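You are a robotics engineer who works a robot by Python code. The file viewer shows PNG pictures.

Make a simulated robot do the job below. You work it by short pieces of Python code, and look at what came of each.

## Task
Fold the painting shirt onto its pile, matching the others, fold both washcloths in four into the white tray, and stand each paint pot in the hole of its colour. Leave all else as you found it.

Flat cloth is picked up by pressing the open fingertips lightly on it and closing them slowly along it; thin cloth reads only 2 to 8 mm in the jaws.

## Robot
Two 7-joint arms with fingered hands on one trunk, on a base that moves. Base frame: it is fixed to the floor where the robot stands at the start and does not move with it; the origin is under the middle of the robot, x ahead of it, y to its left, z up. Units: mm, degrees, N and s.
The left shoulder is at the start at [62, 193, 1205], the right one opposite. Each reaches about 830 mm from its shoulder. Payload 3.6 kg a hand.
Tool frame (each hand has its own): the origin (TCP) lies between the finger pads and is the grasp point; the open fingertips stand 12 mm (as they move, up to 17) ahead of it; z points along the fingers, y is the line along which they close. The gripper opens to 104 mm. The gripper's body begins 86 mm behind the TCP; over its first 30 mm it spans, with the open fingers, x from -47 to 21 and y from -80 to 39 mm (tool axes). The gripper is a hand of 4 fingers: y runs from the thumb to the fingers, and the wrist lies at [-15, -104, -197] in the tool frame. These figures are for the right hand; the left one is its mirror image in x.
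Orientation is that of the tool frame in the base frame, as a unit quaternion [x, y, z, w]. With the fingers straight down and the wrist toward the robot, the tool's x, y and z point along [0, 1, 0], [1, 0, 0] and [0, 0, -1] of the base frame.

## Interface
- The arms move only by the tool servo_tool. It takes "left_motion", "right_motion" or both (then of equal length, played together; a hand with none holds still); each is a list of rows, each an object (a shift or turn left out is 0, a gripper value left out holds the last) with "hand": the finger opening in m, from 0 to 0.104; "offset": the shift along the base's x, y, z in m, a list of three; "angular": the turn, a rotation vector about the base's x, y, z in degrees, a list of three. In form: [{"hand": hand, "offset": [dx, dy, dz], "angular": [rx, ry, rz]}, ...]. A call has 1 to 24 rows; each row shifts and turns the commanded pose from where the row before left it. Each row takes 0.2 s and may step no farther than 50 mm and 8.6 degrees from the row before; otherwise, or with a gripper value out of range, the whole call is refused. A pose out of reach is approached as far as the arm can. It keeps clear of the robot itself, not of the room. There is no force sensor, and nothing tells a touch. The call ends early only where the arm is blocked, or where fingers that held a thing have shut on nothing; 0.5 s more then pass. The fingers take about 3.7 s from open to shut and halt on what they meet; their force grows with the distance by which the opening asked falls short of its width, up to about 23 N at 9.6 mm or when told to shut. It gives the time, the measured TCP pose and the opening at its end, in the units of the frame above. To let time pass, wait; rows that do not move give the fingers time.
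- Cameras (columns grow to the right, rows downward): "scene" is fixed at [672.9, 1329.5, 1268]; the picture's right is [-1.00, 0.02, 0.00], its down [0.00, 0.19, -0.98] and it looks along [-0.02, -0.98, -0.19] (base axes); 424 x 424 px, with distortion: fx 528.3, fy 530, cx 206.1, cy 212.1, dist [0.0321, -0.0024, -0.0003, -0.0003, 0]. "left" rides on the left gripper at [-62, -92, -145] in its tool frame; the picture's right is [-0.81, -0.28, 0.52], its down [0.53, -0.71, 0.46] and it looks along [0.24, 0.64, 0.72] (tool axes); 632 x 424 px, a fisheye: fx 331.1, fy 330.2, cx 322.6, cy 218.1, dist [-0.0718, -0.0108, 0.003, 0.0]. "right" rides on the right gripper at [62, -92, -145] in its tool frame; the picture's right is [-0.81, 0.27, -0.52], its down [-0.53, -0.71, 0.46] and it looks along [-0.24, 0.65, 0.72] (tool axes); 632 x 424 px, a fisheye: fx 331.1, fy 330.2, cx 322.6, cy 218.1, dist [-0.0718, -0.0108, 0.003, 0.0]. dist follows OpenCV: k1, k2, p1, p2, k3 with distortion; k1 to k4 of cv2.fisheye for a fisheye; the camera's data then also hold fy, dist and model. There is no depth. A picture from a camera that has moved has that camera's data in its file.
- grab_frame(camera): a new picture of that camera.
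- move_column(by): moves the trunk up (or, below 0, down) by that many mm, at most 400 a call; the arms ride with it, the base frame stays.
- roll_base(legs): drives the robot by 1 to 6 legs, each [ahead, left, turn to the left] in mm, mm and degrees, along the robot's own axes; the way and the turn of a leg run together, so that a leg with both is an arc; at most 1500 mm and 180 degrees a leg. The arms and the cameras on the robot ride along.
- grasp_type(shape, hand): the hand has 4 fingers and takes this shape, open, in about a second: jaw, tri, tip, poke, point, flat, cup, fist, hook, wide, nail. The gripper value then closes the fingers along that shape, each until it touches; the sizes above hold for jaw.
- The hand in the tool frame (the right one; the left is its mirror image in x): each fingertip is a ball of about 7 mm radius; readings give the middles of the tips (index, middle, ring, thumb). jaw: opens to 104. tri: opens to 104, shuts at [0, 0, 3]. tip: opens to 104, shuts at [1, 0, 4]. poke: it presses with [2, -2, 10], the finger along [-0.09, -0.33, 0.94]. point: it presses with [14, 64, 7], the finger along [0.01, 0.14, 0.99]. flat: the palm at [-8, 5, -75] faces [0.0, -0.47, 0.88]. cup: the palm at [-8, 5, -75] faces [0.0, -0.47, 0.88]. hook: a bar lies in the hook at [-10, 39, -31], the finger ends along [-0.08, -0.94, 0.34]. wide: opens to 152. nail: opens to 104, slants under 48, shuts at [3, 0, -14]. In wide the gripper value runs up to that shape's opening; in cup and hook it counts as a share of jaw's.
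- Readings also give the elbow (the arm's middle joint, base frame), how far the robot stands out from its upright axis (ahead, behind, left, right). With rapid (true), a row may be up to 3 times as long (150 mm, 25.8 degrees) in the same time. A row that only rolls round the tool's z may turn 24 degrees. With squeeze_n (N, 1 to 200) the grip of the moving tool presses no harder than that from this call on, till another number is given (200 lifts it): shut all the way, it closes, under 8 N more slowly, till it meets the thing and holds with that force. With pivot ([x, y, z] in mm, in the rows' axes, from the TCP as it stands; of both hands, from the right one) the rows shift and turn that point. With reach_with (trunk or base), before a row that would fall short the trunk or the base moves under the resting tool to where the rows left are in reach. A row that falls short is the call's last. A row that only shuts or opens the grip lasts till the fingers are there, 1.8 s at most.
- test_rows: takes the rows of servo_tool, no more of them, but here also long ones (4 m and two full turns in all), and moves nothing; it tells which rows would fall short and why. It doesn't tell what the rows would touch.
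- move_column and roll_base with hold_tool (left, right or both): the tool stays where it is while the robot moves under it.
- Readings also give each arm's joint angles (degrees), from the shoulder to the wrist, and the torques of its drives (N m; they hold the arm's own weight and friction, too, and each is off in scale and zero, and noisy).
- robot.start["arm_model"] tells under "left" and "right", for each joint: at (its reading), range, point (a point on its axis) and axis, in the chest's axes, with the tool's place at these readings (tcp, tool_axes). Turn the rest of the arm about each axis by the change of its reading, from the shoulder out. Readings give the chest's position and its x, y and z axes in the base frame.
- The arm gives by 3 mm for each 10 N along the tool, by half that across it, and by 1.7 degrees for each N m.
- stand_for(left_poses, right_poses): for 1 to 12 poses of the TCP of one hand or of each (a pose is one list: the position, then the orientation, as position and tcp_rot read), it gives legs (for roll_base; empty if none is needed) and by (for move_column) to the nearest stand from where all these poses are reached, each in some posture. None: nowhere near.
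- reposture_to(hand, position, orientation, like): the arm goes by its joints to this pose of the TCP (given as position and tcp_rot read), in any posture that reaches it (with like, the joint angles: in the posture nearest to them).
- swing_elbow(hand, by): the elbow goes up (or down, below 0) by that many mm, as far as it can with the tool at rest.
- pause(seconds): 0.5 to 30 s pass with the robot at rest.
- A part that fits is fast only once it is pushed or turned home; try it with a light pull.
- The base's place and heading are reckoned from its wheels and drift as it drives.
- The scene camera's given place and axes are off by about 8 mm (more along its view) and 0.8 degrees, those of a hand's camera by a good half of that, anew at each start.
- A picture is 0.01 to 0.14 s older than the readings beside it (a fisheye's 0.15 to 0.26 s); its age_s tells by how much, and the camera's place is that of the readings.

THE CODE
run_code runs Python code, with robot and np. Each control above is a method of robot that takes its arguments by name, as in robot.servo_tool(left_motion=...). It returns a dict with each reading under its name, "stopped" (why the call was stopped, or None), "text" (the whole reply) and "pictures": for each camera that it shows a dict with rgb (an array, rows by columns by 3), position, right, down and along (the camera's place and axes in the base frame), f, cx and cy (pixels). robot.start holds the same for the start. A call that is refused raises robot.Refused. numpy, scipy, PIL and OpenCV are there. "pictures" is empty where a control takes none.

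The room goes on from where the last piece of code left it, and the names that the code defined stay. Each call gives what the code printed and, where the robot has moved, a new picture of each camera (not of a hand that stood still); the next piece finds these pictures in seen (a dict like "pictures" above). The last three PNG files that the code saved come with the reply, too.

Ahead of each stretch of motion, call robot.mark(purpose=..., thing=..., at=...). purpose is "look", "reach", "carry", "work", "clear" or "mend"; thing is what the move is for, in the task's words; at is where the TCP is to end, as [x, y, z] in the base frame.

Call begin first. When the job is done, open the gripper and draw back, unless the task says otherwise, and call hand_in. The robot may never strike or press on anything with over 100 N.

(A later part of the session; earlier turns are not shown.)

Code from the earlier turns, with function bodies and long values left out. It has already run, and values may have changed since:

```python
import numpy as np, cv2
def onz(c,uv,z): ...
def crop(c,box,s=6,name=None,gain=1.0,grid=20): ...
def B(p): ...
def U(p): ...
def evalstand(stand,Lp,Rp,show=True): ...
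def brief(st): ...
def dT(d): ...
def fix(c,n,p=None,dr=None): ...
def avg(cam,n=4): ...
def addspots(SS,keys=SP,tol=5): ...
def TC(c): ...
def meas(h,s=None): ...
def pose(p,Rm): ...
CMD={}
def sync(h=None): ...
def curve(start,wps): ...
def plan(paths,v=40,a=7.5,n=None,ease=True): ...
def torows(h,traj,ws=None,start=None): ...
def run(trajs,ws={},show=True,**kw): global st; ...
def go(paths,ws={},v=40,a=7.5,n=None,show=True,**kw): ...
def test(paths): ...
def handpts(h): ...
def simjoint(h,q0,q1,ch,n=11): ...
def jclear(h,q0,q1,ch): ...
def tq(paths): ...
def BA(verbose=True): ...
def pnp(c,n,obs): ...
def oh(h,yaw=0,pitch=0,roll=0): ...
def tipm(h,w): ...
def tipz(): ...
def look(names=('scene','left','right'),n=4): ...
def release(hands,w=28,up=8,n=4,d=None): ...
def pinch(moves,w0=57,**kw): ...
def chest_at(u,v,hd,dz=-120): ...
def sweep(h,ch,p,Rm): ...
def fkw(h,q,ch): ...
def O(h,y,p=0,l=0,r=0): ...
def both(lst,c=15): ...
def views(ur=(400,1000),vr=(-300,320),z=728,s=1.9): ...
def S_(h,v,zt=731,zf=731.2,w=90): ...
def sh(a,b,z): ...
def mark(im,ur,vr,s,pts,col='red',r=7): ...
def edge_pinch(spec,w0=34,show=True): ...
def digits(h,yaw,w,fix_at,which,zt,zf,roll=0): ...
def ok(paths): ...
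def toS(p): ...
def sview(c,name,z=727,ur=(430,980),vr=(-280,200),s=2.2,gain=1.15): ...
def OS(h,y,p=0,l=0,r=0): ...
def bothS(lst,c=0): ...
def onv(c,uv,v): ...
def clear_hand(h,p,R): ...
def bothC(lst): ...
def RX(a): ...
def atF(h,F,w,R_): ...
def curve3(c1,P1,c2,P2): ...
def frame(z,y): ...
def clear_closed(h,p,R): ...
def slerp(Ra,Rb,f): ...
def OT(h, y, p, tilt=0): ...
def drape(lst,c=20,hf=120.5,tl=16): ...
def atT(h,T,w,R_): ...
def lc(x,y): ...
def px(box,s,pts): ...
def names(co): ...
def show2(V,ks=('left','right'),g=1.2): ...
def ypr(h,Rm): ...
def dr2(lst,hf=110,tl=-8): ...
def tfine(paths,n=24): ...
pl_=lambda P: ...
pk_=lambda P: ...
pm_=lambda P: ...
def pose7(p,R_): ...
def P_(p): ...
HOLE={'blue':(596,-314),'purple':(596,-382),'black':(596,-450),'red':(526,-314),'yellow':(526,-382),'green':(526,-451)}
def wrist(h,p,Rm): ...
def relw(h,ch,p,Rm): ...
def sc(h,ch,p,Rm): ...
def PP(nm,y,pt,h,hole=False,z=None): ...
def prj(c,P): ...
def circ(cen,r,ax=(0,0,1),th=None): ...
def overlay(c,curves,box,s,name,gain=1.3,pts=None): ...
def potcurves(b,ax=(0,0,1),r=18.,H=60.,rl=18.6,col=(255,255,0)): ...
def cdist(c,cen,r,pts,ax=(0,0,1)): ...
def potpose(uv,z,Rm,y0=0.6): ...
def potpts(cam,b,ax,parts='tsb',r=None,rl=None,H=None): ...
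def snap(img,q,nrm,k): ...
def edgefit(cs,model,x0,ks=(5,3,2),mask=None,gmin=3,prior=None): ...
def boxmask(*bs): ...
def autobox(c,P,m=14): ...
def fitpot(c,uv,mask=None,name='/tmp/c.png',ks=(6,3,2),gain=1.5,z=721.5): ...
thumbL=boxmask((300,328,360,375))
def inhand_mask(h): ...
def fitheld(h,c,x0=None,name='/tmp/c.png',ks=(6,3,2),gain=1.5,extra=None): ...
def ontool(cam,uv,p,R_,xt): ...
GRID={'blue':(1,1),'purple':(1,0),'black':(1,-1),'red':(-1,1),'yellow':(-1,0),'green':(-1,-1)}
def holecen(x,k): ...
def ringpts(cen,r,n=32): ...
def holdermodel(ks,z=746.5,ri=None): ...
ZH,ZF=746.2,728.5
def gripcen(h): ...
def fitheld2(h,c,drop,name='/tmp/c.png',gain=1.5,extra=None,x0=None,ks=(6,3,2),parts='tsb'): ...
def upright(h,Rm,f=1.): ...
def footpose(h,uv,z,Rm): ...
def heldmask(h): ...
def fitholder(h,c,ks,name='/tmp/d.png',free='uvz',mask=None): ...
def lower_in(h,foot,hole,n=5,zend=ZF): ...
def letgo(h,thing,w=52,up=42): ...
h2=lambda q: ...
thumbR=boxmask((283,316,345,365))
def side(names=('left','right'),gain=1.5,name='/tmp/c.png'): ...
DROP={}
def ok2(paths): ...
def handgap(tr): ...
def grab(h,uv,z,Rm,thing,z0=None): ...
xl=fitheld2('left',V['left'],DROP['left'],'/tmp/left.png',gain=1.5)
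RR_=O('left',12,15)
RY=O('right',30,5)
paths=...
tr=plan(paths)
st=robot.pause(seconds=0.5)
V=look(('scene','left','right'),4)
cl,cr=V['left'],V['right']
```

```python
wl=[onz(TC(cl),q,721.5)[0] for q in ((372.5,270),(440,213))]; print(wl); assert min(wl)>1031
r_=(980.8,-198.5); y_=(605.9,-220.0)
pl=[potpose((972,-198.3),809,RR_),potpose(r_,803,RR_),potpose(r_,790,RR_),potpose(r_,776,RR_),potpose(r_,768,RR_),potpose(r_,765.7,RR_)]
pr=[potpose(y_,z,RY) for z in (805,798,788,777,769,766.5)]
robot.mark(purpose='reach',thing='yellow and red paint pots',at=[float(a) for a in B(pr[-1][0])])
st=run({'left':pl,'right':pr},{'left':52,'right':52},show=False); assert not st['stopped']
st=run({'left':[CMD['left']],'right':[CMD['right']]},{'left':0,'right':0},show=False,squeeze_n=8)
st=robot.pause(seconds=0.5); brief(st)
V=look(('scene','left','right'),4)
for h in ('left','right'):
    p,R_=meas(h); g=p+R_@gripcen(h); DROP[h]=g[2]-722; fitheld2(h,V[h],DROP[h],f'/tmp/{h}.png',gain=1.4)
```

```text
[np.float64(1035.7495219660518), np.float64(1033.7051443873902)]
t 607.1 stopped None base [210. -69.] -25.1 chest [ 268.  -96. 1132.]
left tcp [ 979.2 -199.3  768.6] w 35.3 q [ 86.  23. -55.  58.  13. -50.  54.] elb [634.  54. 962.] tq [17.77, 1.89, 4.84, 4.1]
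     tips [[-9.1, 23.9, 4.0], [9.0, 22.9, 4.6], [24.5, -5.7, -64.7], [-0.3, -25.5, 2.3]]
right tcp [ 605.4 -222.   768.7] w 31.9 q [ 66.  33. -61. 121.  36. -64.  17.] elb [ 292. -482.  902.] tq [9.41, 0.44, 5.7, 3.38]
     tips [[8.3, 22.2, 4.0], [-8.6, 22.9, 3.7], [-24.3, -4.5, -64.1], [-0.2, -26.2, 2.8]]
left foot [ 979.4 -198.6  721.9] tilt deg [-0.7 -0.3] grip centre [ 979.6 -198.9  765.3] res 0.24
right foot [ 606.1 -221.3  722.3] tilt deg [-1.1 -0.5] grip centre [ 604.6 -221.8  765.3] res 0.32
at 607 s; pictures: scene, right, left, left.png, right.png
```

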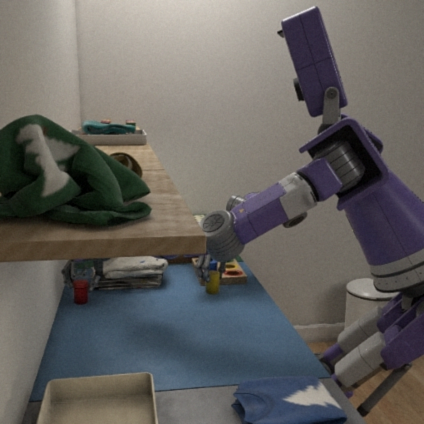

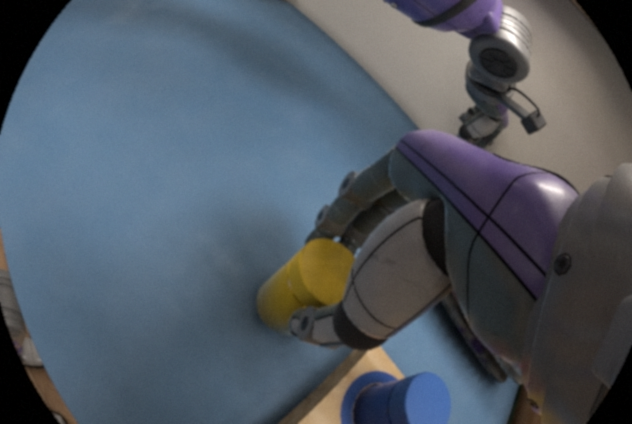

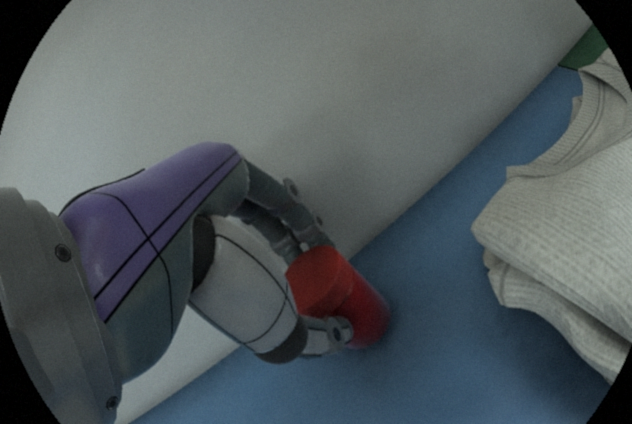

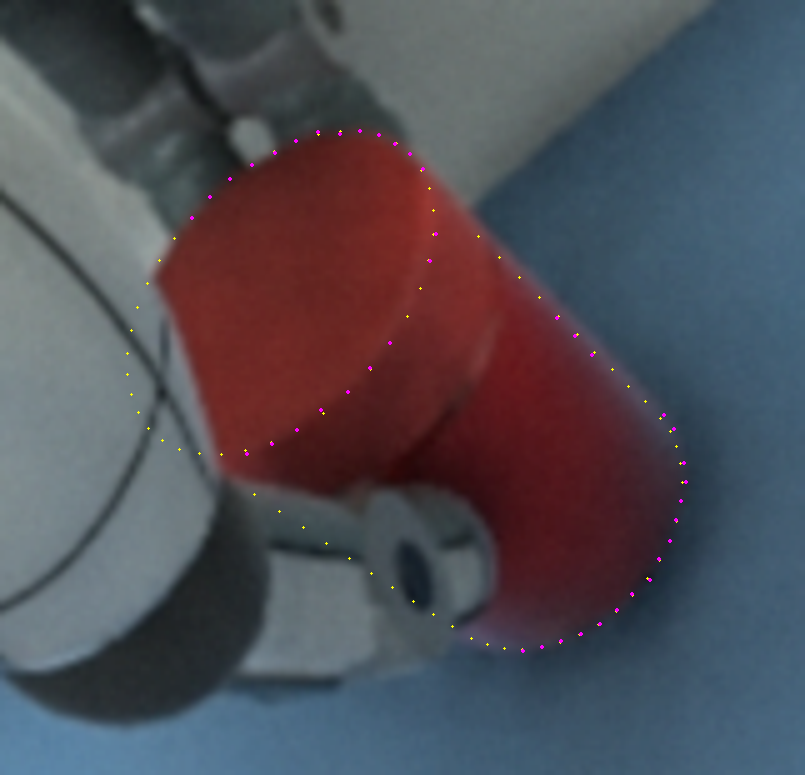

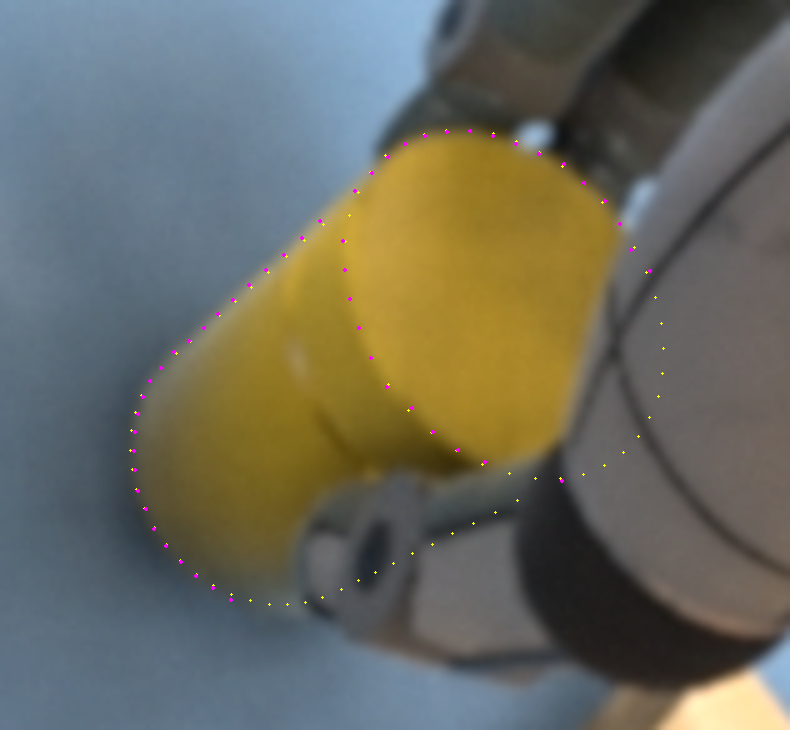

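```python
RIy=upright('right',O('right',45,5),.6); HRy=(523.6,-382.0)
pL,pR=CMD['left'][0],CMD['right'][0]
paths={'left':[(pL+np.array([-4,0,25.]),RR_),(np.array([930,-185,830.]),O('left',16,15)),(np.array([840,-165,842.]),O('left',26,15)),(np.array([785,-158,845.]),O('left',32,15)),(np.array([765,-157,845.]),O('left',34,15)),(np.array([755,-157,845.]),O('left',35,15))],
       'right':[(pR+np.array([0,0,25.]),RY),(np.array([590,-240,836.]),O('right',32,5)),(np.array([550,-310,849.]),O('right',39,5)),footpose('right',(529,-370),ZH+50,RIy),footpose('right',HRy,ZH+30,RIy),footpose('right',HRy,ZH+10,RIy)]}
ok2(paths); tr=plan(paths); g=handgap(tr); print(g); print(np.c_[[t[0] for t in tr['left']],[t[0] for t in tr['right']]]); assert min(g)>55
robot.mark(purpose='carry',thing='yellow and red paint pots',at=[float(a) for a in B(footpose('right',HRy,ZF,RIy)[0])])
st=go(paths,{},show=False); st=robot.pause(seconds=0.5); brief(st)
V=look(('scene','left','right'),4)
xl=fitheld2('left',V['left'],DROP['left'],'/tmp/left.png',gain=1.3)
xr=fitheld2('right',V['right'],DROP['right'],'/tmp/right.png',gain=1.2)
Hr,_=fitholder('right',V['right'],['red','yellow'],'/tmp/d.png',free='uv'); print(Hr['yellow'])
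```

```text
[151, 134, 117, 116, 126, 142, 172, 202, 212]
[[ 976.7 -198.2  788.9  605.1 -220.5  789.7]
 [ 957.5 -193.3  815.8  600.  -226.8  819.5]
 [ 925.6 -183.9  831.1  588.3 -242.4  837.2]
 [ 891.9 -175.5  837.   573.6 -265.5  844.4]
 [ 856.4 -167.9  840.7  557.1 -295.1  848.5]
 [ 824.1 -162.5  843.2  543.4 -327.   848.5]
 [ 794.  -158.7  844.9  531.7 -362.   844.6]
 [ 764.6 -157.   845.   523.3 -381.8  822.1]
 [ 755.  -157.   845.   523.3 -381.8  802.7]]
t 610.0 stopped None base [210. -69.] -25.1 chest [ 268.  -96. 1133.]
left tcp [ 754.6 -158.3  844.9] w 35.3 q [ 70.  53. -54. 126.  21. -68.  56.] elb [593. 224. 972.] tq [10.97, 4.48, 6.55, 3.22]
     tips [[-9.1, 23.9, 4.0], [9.0, 22.9, 4.6], [24.8, -6.2, -65.0], [-0.3, -25.5, 2.3]]
right tcp [ 523.5 -383.4  801.1] w 31.2 q [ 63.  65. -48. 121.  83. -52. -28.] elb [ 174. -566. 1002.] tq [8.73, 5.73, 7.43, 2.15]
     tips [[9.7, 22.0, 4.2], [-9.1, 23.0, 3.5], [-25.5, -4.4, -65.0], [-0.2, -26.2, 2.8]]
left foot [ 756.1 -157.3  797.4] tilt deg [-1.1 -0.9] grip centre [ 754.9 -158.   841.6] res 0.21
right foot [ 524.6 -382.   754.4] tilt deg [-0.9 -1.6] grip centre [ 522.7 -383.   797.7] res 0.3
holder [ 559.3 -382.4  746.2   -0.1] res 0.18
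[ 524.3 -382.4]
at 610 s; pictures: scene, right, left, left.png, right.png, d.png
```

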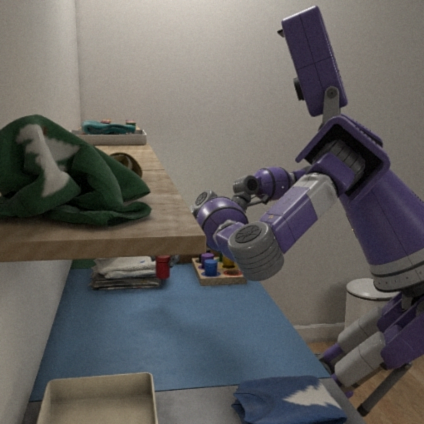

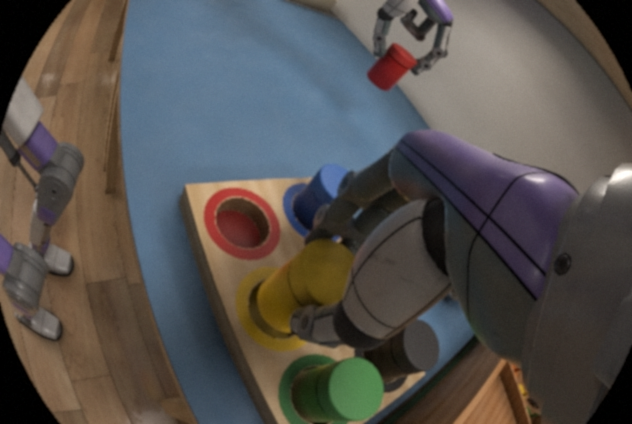

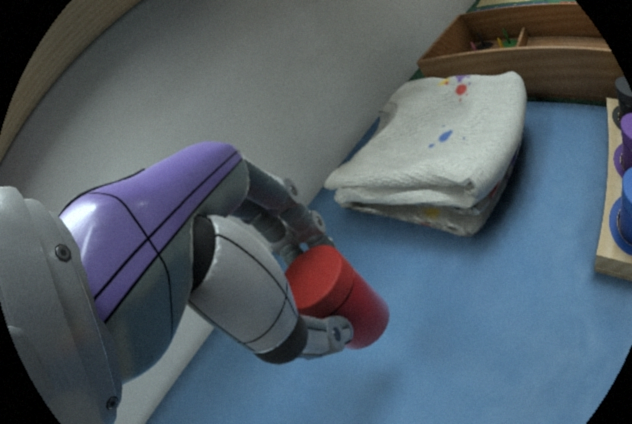

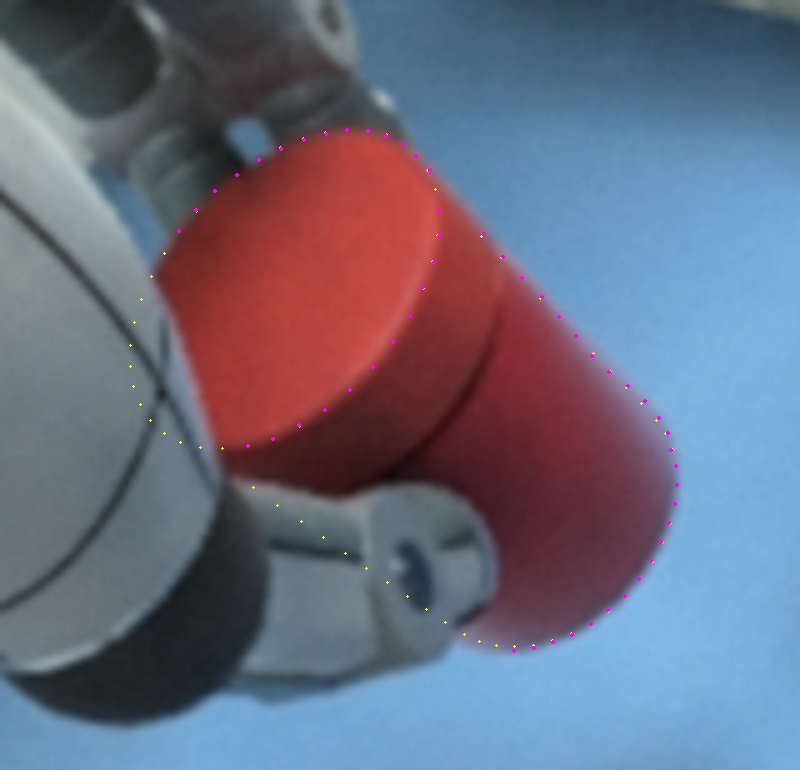

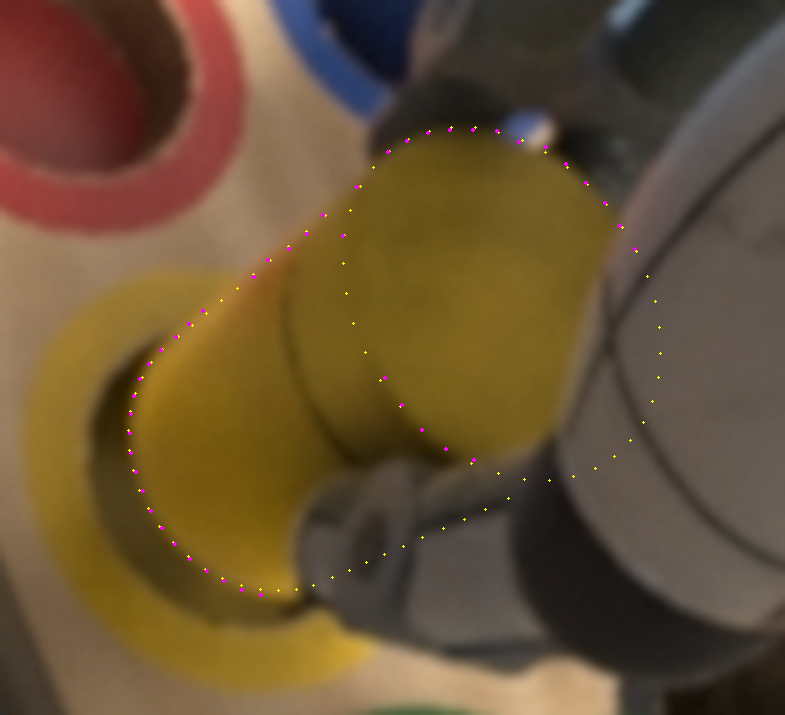

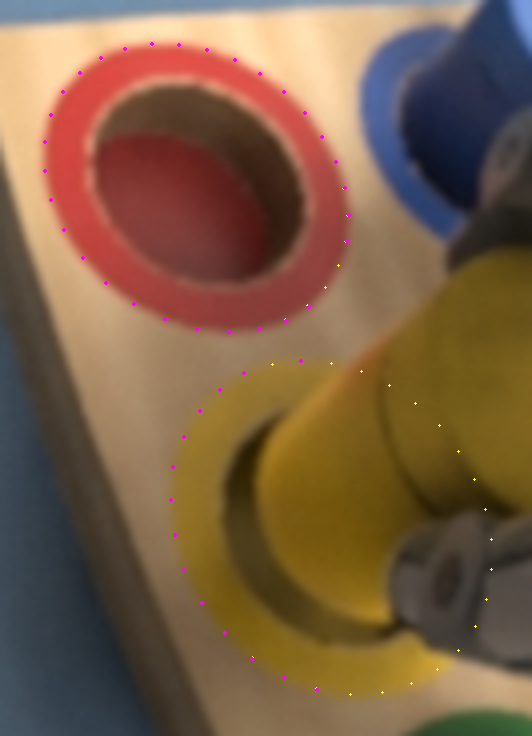

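```python
tr=lower_in('right',xr,(524.4,-382.2),zend=ZF+.5)
robot.mark(purpose='carry',thing='yellow paint pot',at=[float(a) for a in B(tr[-1][0])])
st=run({'right':tr},{},show=False); st=robot.pause(seconds=0.5); brief(st)
V=look(('right',),3); side(('right',),1.3)
HOLE['red']=(524.0,-313.1)
for y in (55,65,75):
    RIr=upright('left',O('left',y,15),.7)
    pl=[(np.array([650,-195,848.]),O('left',35+(y-35)*.45,15)),(np.array([560,-265,840.]),O('left',y-4,15)),footpose('left',HOLE['red'],ZH+30,RIr),footpose('left',HOLE['red'],ZH+10,RIr)]
    print(y,tfine({'left':pl+[footpose('left',HOLE['red'],ZF,RIr)]})); evalstand((210,-69,-25,-83),[footpose('left',HOLE['red'],ZF,RIr)],[])
```

```text
t 612.0 stopped None base [210. -69.] -25.1 chest [ 268.  -96. 1132.]
left tcp [ 754.6 -158.3  844.9] w 35.3 q [ 70.  53. -54. 126.  21. -68.  56.] elb [593. 224. 972.] tq [10.63, 4.9, 6.56, 3.29]
     tips [[-9.1, 23.9, 4.0], [9.0, 22.9, 4.6], [24.8, -6.2, -65.0], [-0.3, -25.5, 2.3]]
right tcp [ 523.6 -383.2  776.1] w 33.2 q [ 62.  64. -51. 119.  81. -49. -30.] elb [ 176. -563.  996.] tq [7.99, 6.0, 7.24, 2.29]
     tips [[9.7, 22.0, 4.2], [-9.1, 23.0, 3.5], [-25.5, -4.4, -65.0], [-0.2, -26.2, 2.8]]
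55 ['every row is in reach']
   left [ 523.1 -312.4  776.1] m 17 [ 22.  -4. -40. 127. -13. -70.   5.] elb [324.  48. 812.] ez 808..1193 shelf 382
65 ['every row is in reach']
   left [ 523.3 -312.3  776.1] m 17 [ 24.  -2. -36. 127.   0. -71.  -6.] elb [339.  51. 810.] ez 808..1174 shelf 361
75 ['every row is in reach']
   left [ 523.4 -312.2  776.1] m 19 [ 26.  -2. -31. 125.  13. -74. -18.] elb [350.  47. 810.] ez 808..1170 shelf 339
at 612 s; pictures: scene, right, c.png
```

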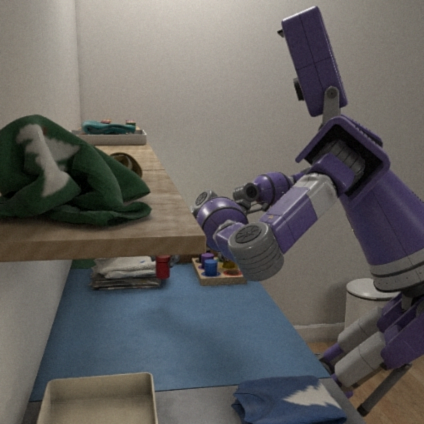

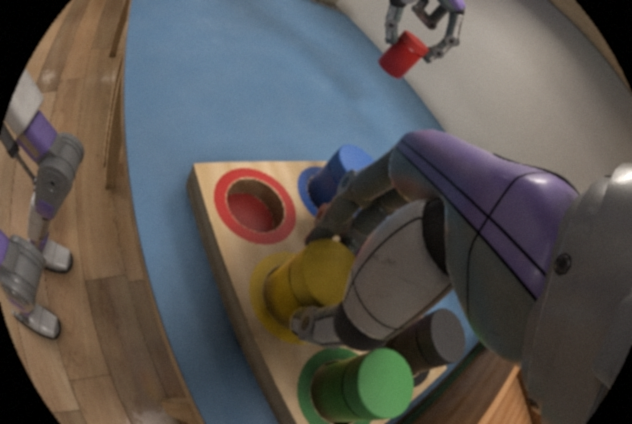

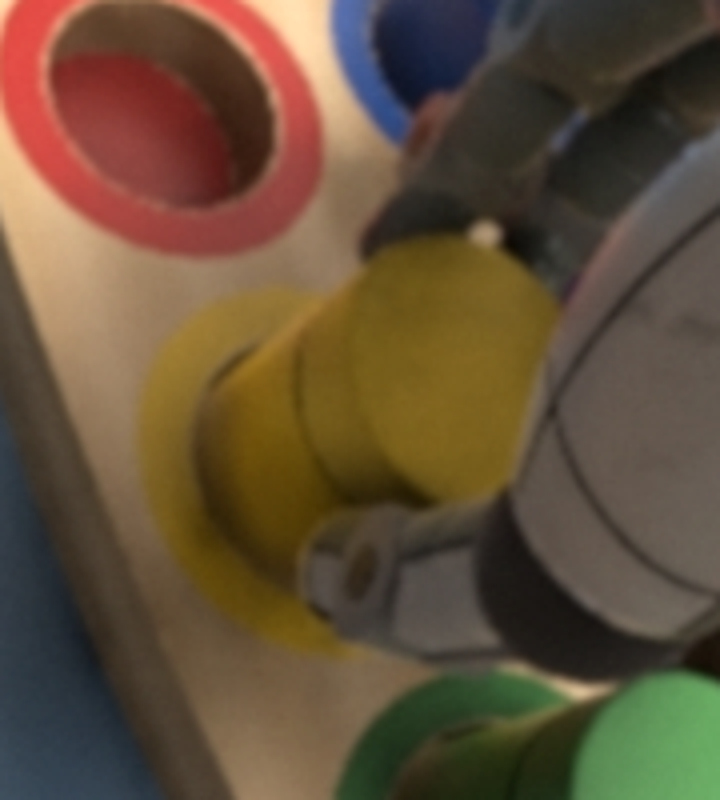

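```python
st=letgo('right','yellow paint pot',up=44); print(st['stopped'],st['right_width']); assert not st['stopped'] and st['right_width']>48
y=55; RIr=upright('left',O('left',y,15),.7)
paths={'left':[(np.array([650,-195,848.]),O('left',44,15)),(np.array([555,-265,842.]),O('left',52,15)),footpose('left',HOLE['red'],ZH+30,RIr),footpose('left',HOLE['red'],ZH+10,RIr)],
       'right':[(np.array([510,-455,875.]),O('right',40,6)),(np.array([495,-540,898.]),O('right',34,8)),(np.array([491,-562,900.]),O('right',32.5,8)),(np.array([490,-568,900.]),O('right',32,8))]}
ok2(paths); tr=plan(paths); g=handgap(tr); print(g); print(np.c_[[t[0] for t in tr['left']],[t[0] for t in tr['right']]]); assert min(g)>55
robot.mark(purpose='carry',thing='red paint pot',at=[float(a) for a in B(footpose('left',HOLE['red'],ZF,RIr)[0])])
st=go(paths,{},show=False); st=robot.pause(seconds=0.5); brief(st)
V=look(('scene','left','right'),4)
xl=fitheld2('left',V['left'],DROP['left'],'/tmp/left.png',gain=1.4)
Hl,_=fitholder('left',V['left'],['red'],'/tmp/d.png',free='uv'); print(Hl['red']); show2(V,('right',),1.2)
```

```text
None 51.7
[207, 213, 191, 175, 165, 157, 141, 128, 137]
[[ 734.1 -162.2  846.2  520.7 -395.2  833.9]
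 [ 697.3 -174.2  847.5  516.3 -419.9  854.6]
 [ 662.4 -189.   848.   511.7 -445.4  870.6]
 [ 629.  -206.4  847.7  506.9 -472.8  881.5]
 [ 596.2 -228.2  846.2  501.5 -503.2  890.5]
 [ 566.7 -253.   843.6  496.7 -530.5  896.6]
 [ 540.7 -284.1  838.5  493.4 -548.7  899. ]
 [ 523.1 -312.4  824.3  491.1 -561.7  900. ]
 [ 523.1 -312.4  803.8  490.  -568.   900. ]]
t 617.0 stopped None base [210. -69.] -25.1 chest [ 268.  -96. 1132.]
left tcp [ 522.6 -313.6  803.3] w 33.8 q [ 67.  21. -77. 130.  -2. -84.  57.] elb [563.  71. 880.] tq [8.8, -2.02, 4.58, 4.99]
     tips [[-9.7, 23.3, 3.9], [8.4, 23.2, 2.3], [24.6, -3.6, -66.3], [-0.2, -27.0, 2.9]]
right tcp [ 490.  -569.3  898.9] w 51.7 q [ 64.  86. -37. 103. 120. -55. -54.] elb [ 108. -575. 1101.] tq [7.54, 9.51, 8.31, -0.02]
     tips [[9.1, 33.1, 3.8], [-9.0, 32.9, 3.9], [-24.6, -7.3, -55.2], [0.3, -33.5, 3.5]]
left foot [ 522.8 -314.5  755.8] tilt deg [-0.4  2.6] grip centre [ 521.8 -312.9  800.1] res 0.28
holder [ 553.8 -383.2  746.2   -4.3] res 0.1
[ 523.9 -312.8]
at 617 s; pictures: scene, right, left, left.png, d.png, v_right.png
```

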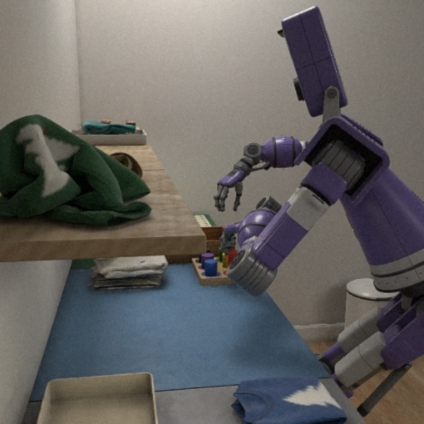

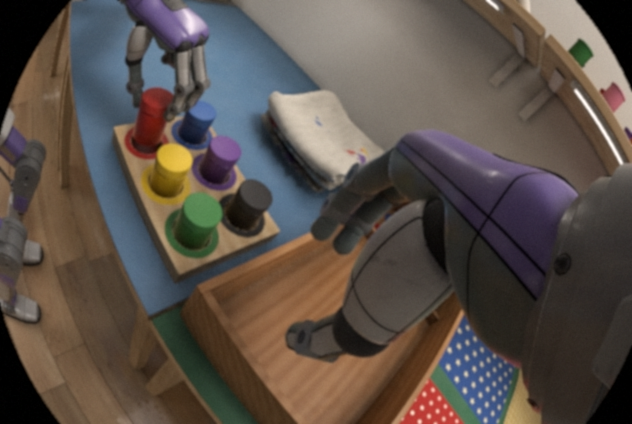

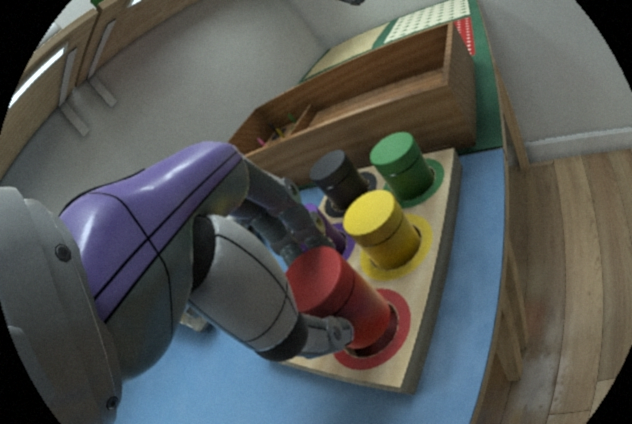

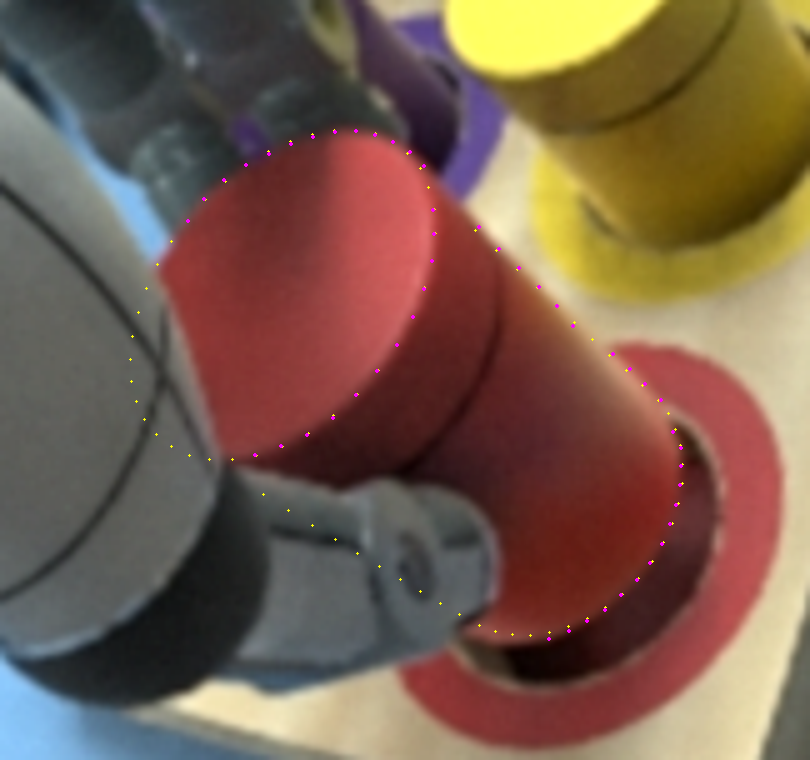

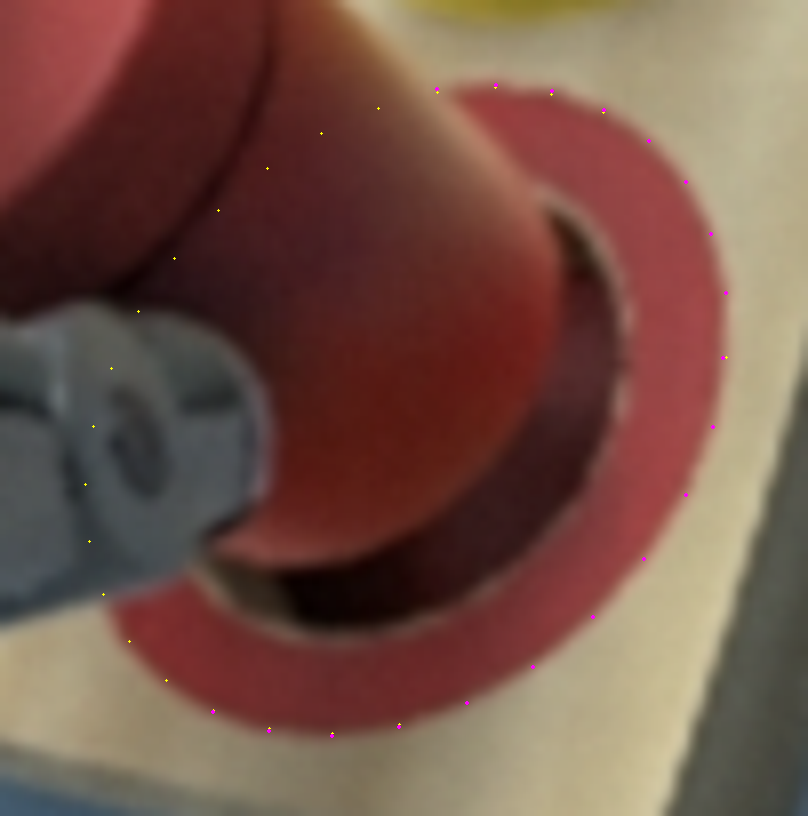

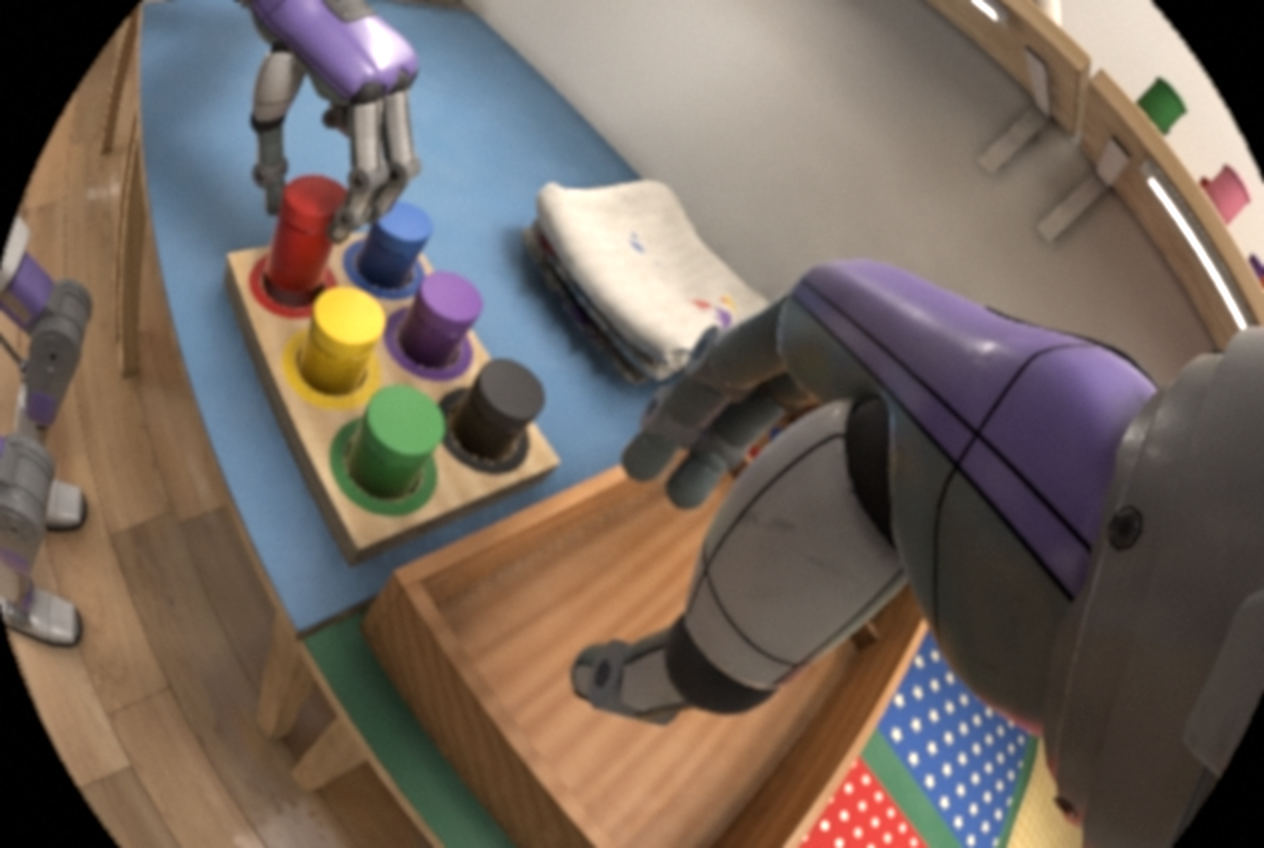

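```python
tr=lower_in('left',xl,(xl[0]+0.9,xl[1]+1.2),zend=ZF+.3)
robot.mark(purpose='carry',thing='red paint pot',at=[float(a) for a in B(tr[-1][0])])
st=run({'left':tr},{},show=False); st=robot.pause(seconds=0.5); brief(st)
V=look(('left','right'),3); side(('left',),1.4); crop(V['right'],(95,60,295,290),4,'/tmp/e.png',1.3)
```

```text
t 618.7 stopped None base [210. -69.] -25.1 chest [ 268.  -96. 1132.]
left tcp [ 523.6 -312.5  776.5] w 33.8 q [ 64.  22. -78. 127.  -5. -79.  58.] elb [554.  83. 873.] tq [8.75, -1.21, 4.42, 5.31]
     tips [[-9.7, 23.3, 3.9], [8.4, 23.2, 2.3], [24.6, -3.6, -66.3], [-0.2, -27.0, 2.9]]
right tcp [ 490.1 -569.2  898.9] w 51.7 q [ 64.  86. -37. 103. 120. -55. -54.] elb [ 108. -575. 1100.] tq [7.31, 10.15, 8.34, -0.17]
     tips [[9.1, 33.1, 3.8], [-9.0, 32.9, 3.9], [-24.6, -7.3, -55.2], [0.3, -33.5, 3.5]]
at 619 s; pictures: scene, left, c.png, e.png
```

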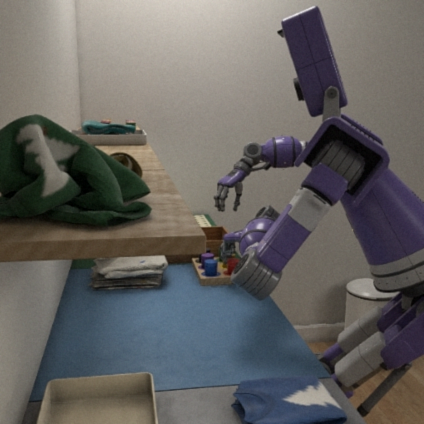

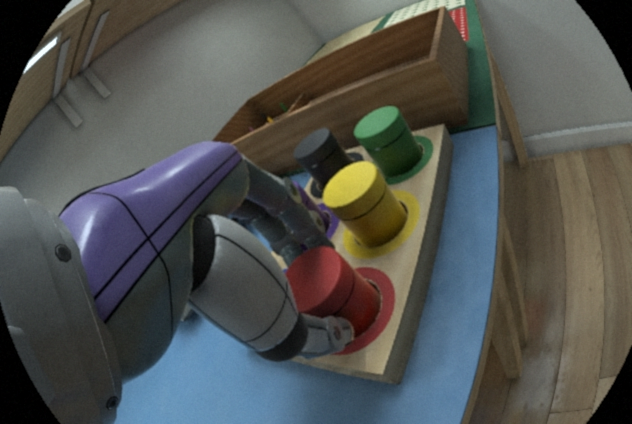

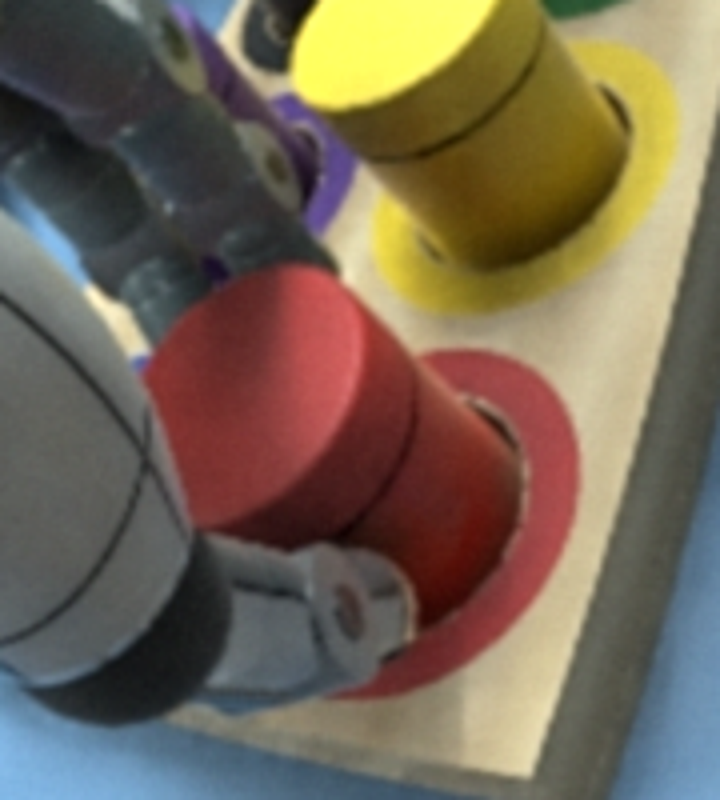

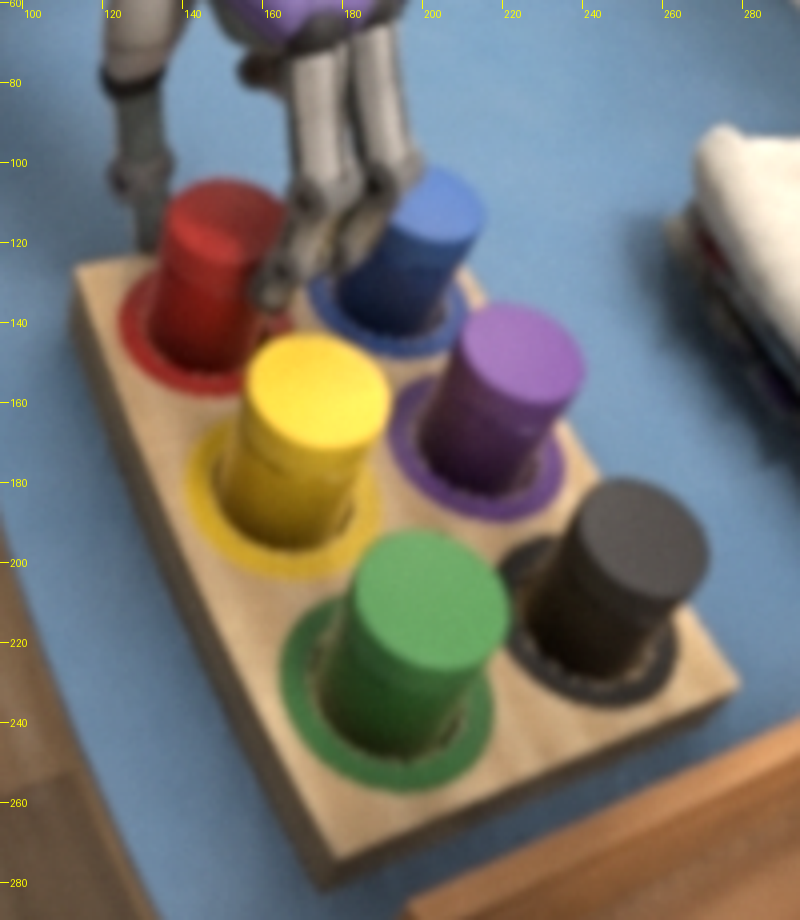

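```python
st=letgo('left','red paint pot',up=46); print(st['stopped'],st['left_width']); assert not st['stopped'] and st['left_width']>48
paths={'left':[(np.array([560,-235,868.]),O('left',52,14)),(np.array([655,-75,905.]),O('left',50,10))]}
ok2(paths)
robot.mark(purpose='clear',thing='red paint pot',at=[float(a) for a in B(paths['left'][-1][0])])
st=go(paths,{'left':70},show=False); st=robot.pause(seconds=0.5); brief(st)
V=look(('scene','left','right'),4); show2(V,('left','right'),1.2)
for k in GRID:
    x,e,_=edgefit([V['left'],V['right']],lambda cam,x: potpts(cam,x,(0,0,1),'t'),list(HOLE[k])+[ZF],ks=(3,2,1.5)); print(k,'foot',x,'hole',np.round(HOLE[k],1),round(e,2))
crop(V['scene'],(60,100,270,300),5,'/tmp/c.png',1.5)
```

```text
None 51.9
Traceback (most recent call last):
  File "code296", line 3, in <module>
    ok2(paths)
    ~~~^^^^^^^
  File "code281", line 3, in ok2
    if r!=['every row is in reach']: raise RuntimeError(str(r))
                                     ^^^^^^^^^^^^^^^^^^^^^^^^^^
RuntimeError: ['left hand would fall short: row 8, 9, 10, 11, 12, 13, 14, 15, 16, 17, 18, 19, 20, 21, 22, 24 (row 8: joint 4 at its end (1 is at the shoulder); short by 14.0 mm and 0.0 degrees; the last pose is in reach with the trunk moved by 50.0 mm; with reach_with the robot looks for a place from which the rows are in reach)']
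at 621 s; pictures: scene, left
```

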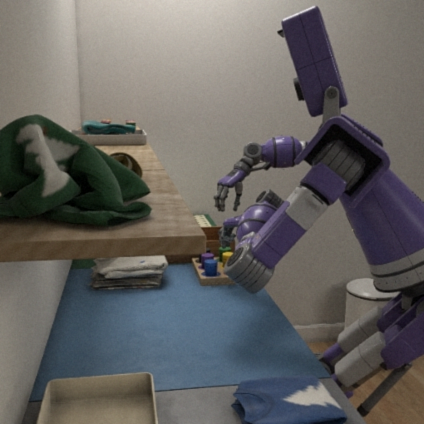

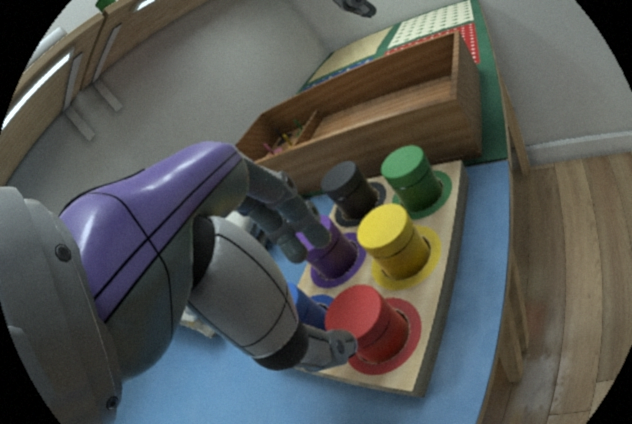

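```python
paths={'left':[(np.array([585,-245,852.]),O('left',54,13)),(np.array([690,-105,872.]),O('left',54,9))]}
ok2(paths)
robot.mark(purpose='clear',thing='red paint pot',at=[float(a) for a in B(paths['left'][-1][0])])
st=go(paths,{'left':70},show=False); st=robot.pause(seconds=0.5); brief(st)
V=look(('scene','left','right'),4); show2(V,('left','right'),1.2)
for k in GRID:
    x,e,_=edgefit([V['left'],V['right']],lambda cam,x: potpts(cam,x,(0,0,1),'t'),list(HOLE[k])+[ZF],ks=(3,2,1.5)); print(k,'foot',x,'hole',np.round(HOLE[k],1),round(e,2))
crop(V['scene'],(60,100,270,300),5,'/tmp/c.png',1.5)
```

```text
t 623.6 stopped None base [210. -69.] -25.1 chest [ 268.  -96. 1133.]
left tcp [ 689.8 -106.4  872. ] w 67.8 q [ 71.  72. -52. 137.  46. -55.  38.] elb [ 569.  295. 1041.] tq [8.12, 6.14, 6.17, 2.08]
     tips [[-9.1, 42.5, 4.0], [8.5, 41.9, 4.2], [25.1, -6.8, -55.9], [-0.4, -43.5, 3.6]]
right tcp [ 490.1 -569.1  899. ] w 51.7 q [ 64.  86. -37. 103. 120. -55. -54.] elb [ 108. -575. 1101.] tq [7.4, 9.83, 8.34, -0.01]
     tips [[9.1, 33.1, 3.8], [-9.0, 32.9, 3.9], [-24.6, -7.3, -55.2], [0.3, -33.5, 3.5]]
blue foot [ 594.7 -313.3  728.4] hole [ 594.6 -313.1] 0.21
purple foot [ 593.8 -381.5  728.6] hole [ 594.5 -381.1] 0.21
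black foot [ 593.7 -450.6  728.4] hole [ 594.5 -449.1] 0.24
red foot [ 523.5 -313.2  728.4] hole [ 524.  -313.1] 0.23
yellow foot [ 524.7 -381.5  728.7] hole [ 524.5 -381.1] 0.25
green foot [ 523.7 -449.9  728.5] hole [ 524.4 -449.1] 0.23
at 624 s; pictures: scene, left, v_left.png, v_right.png, c.png
```

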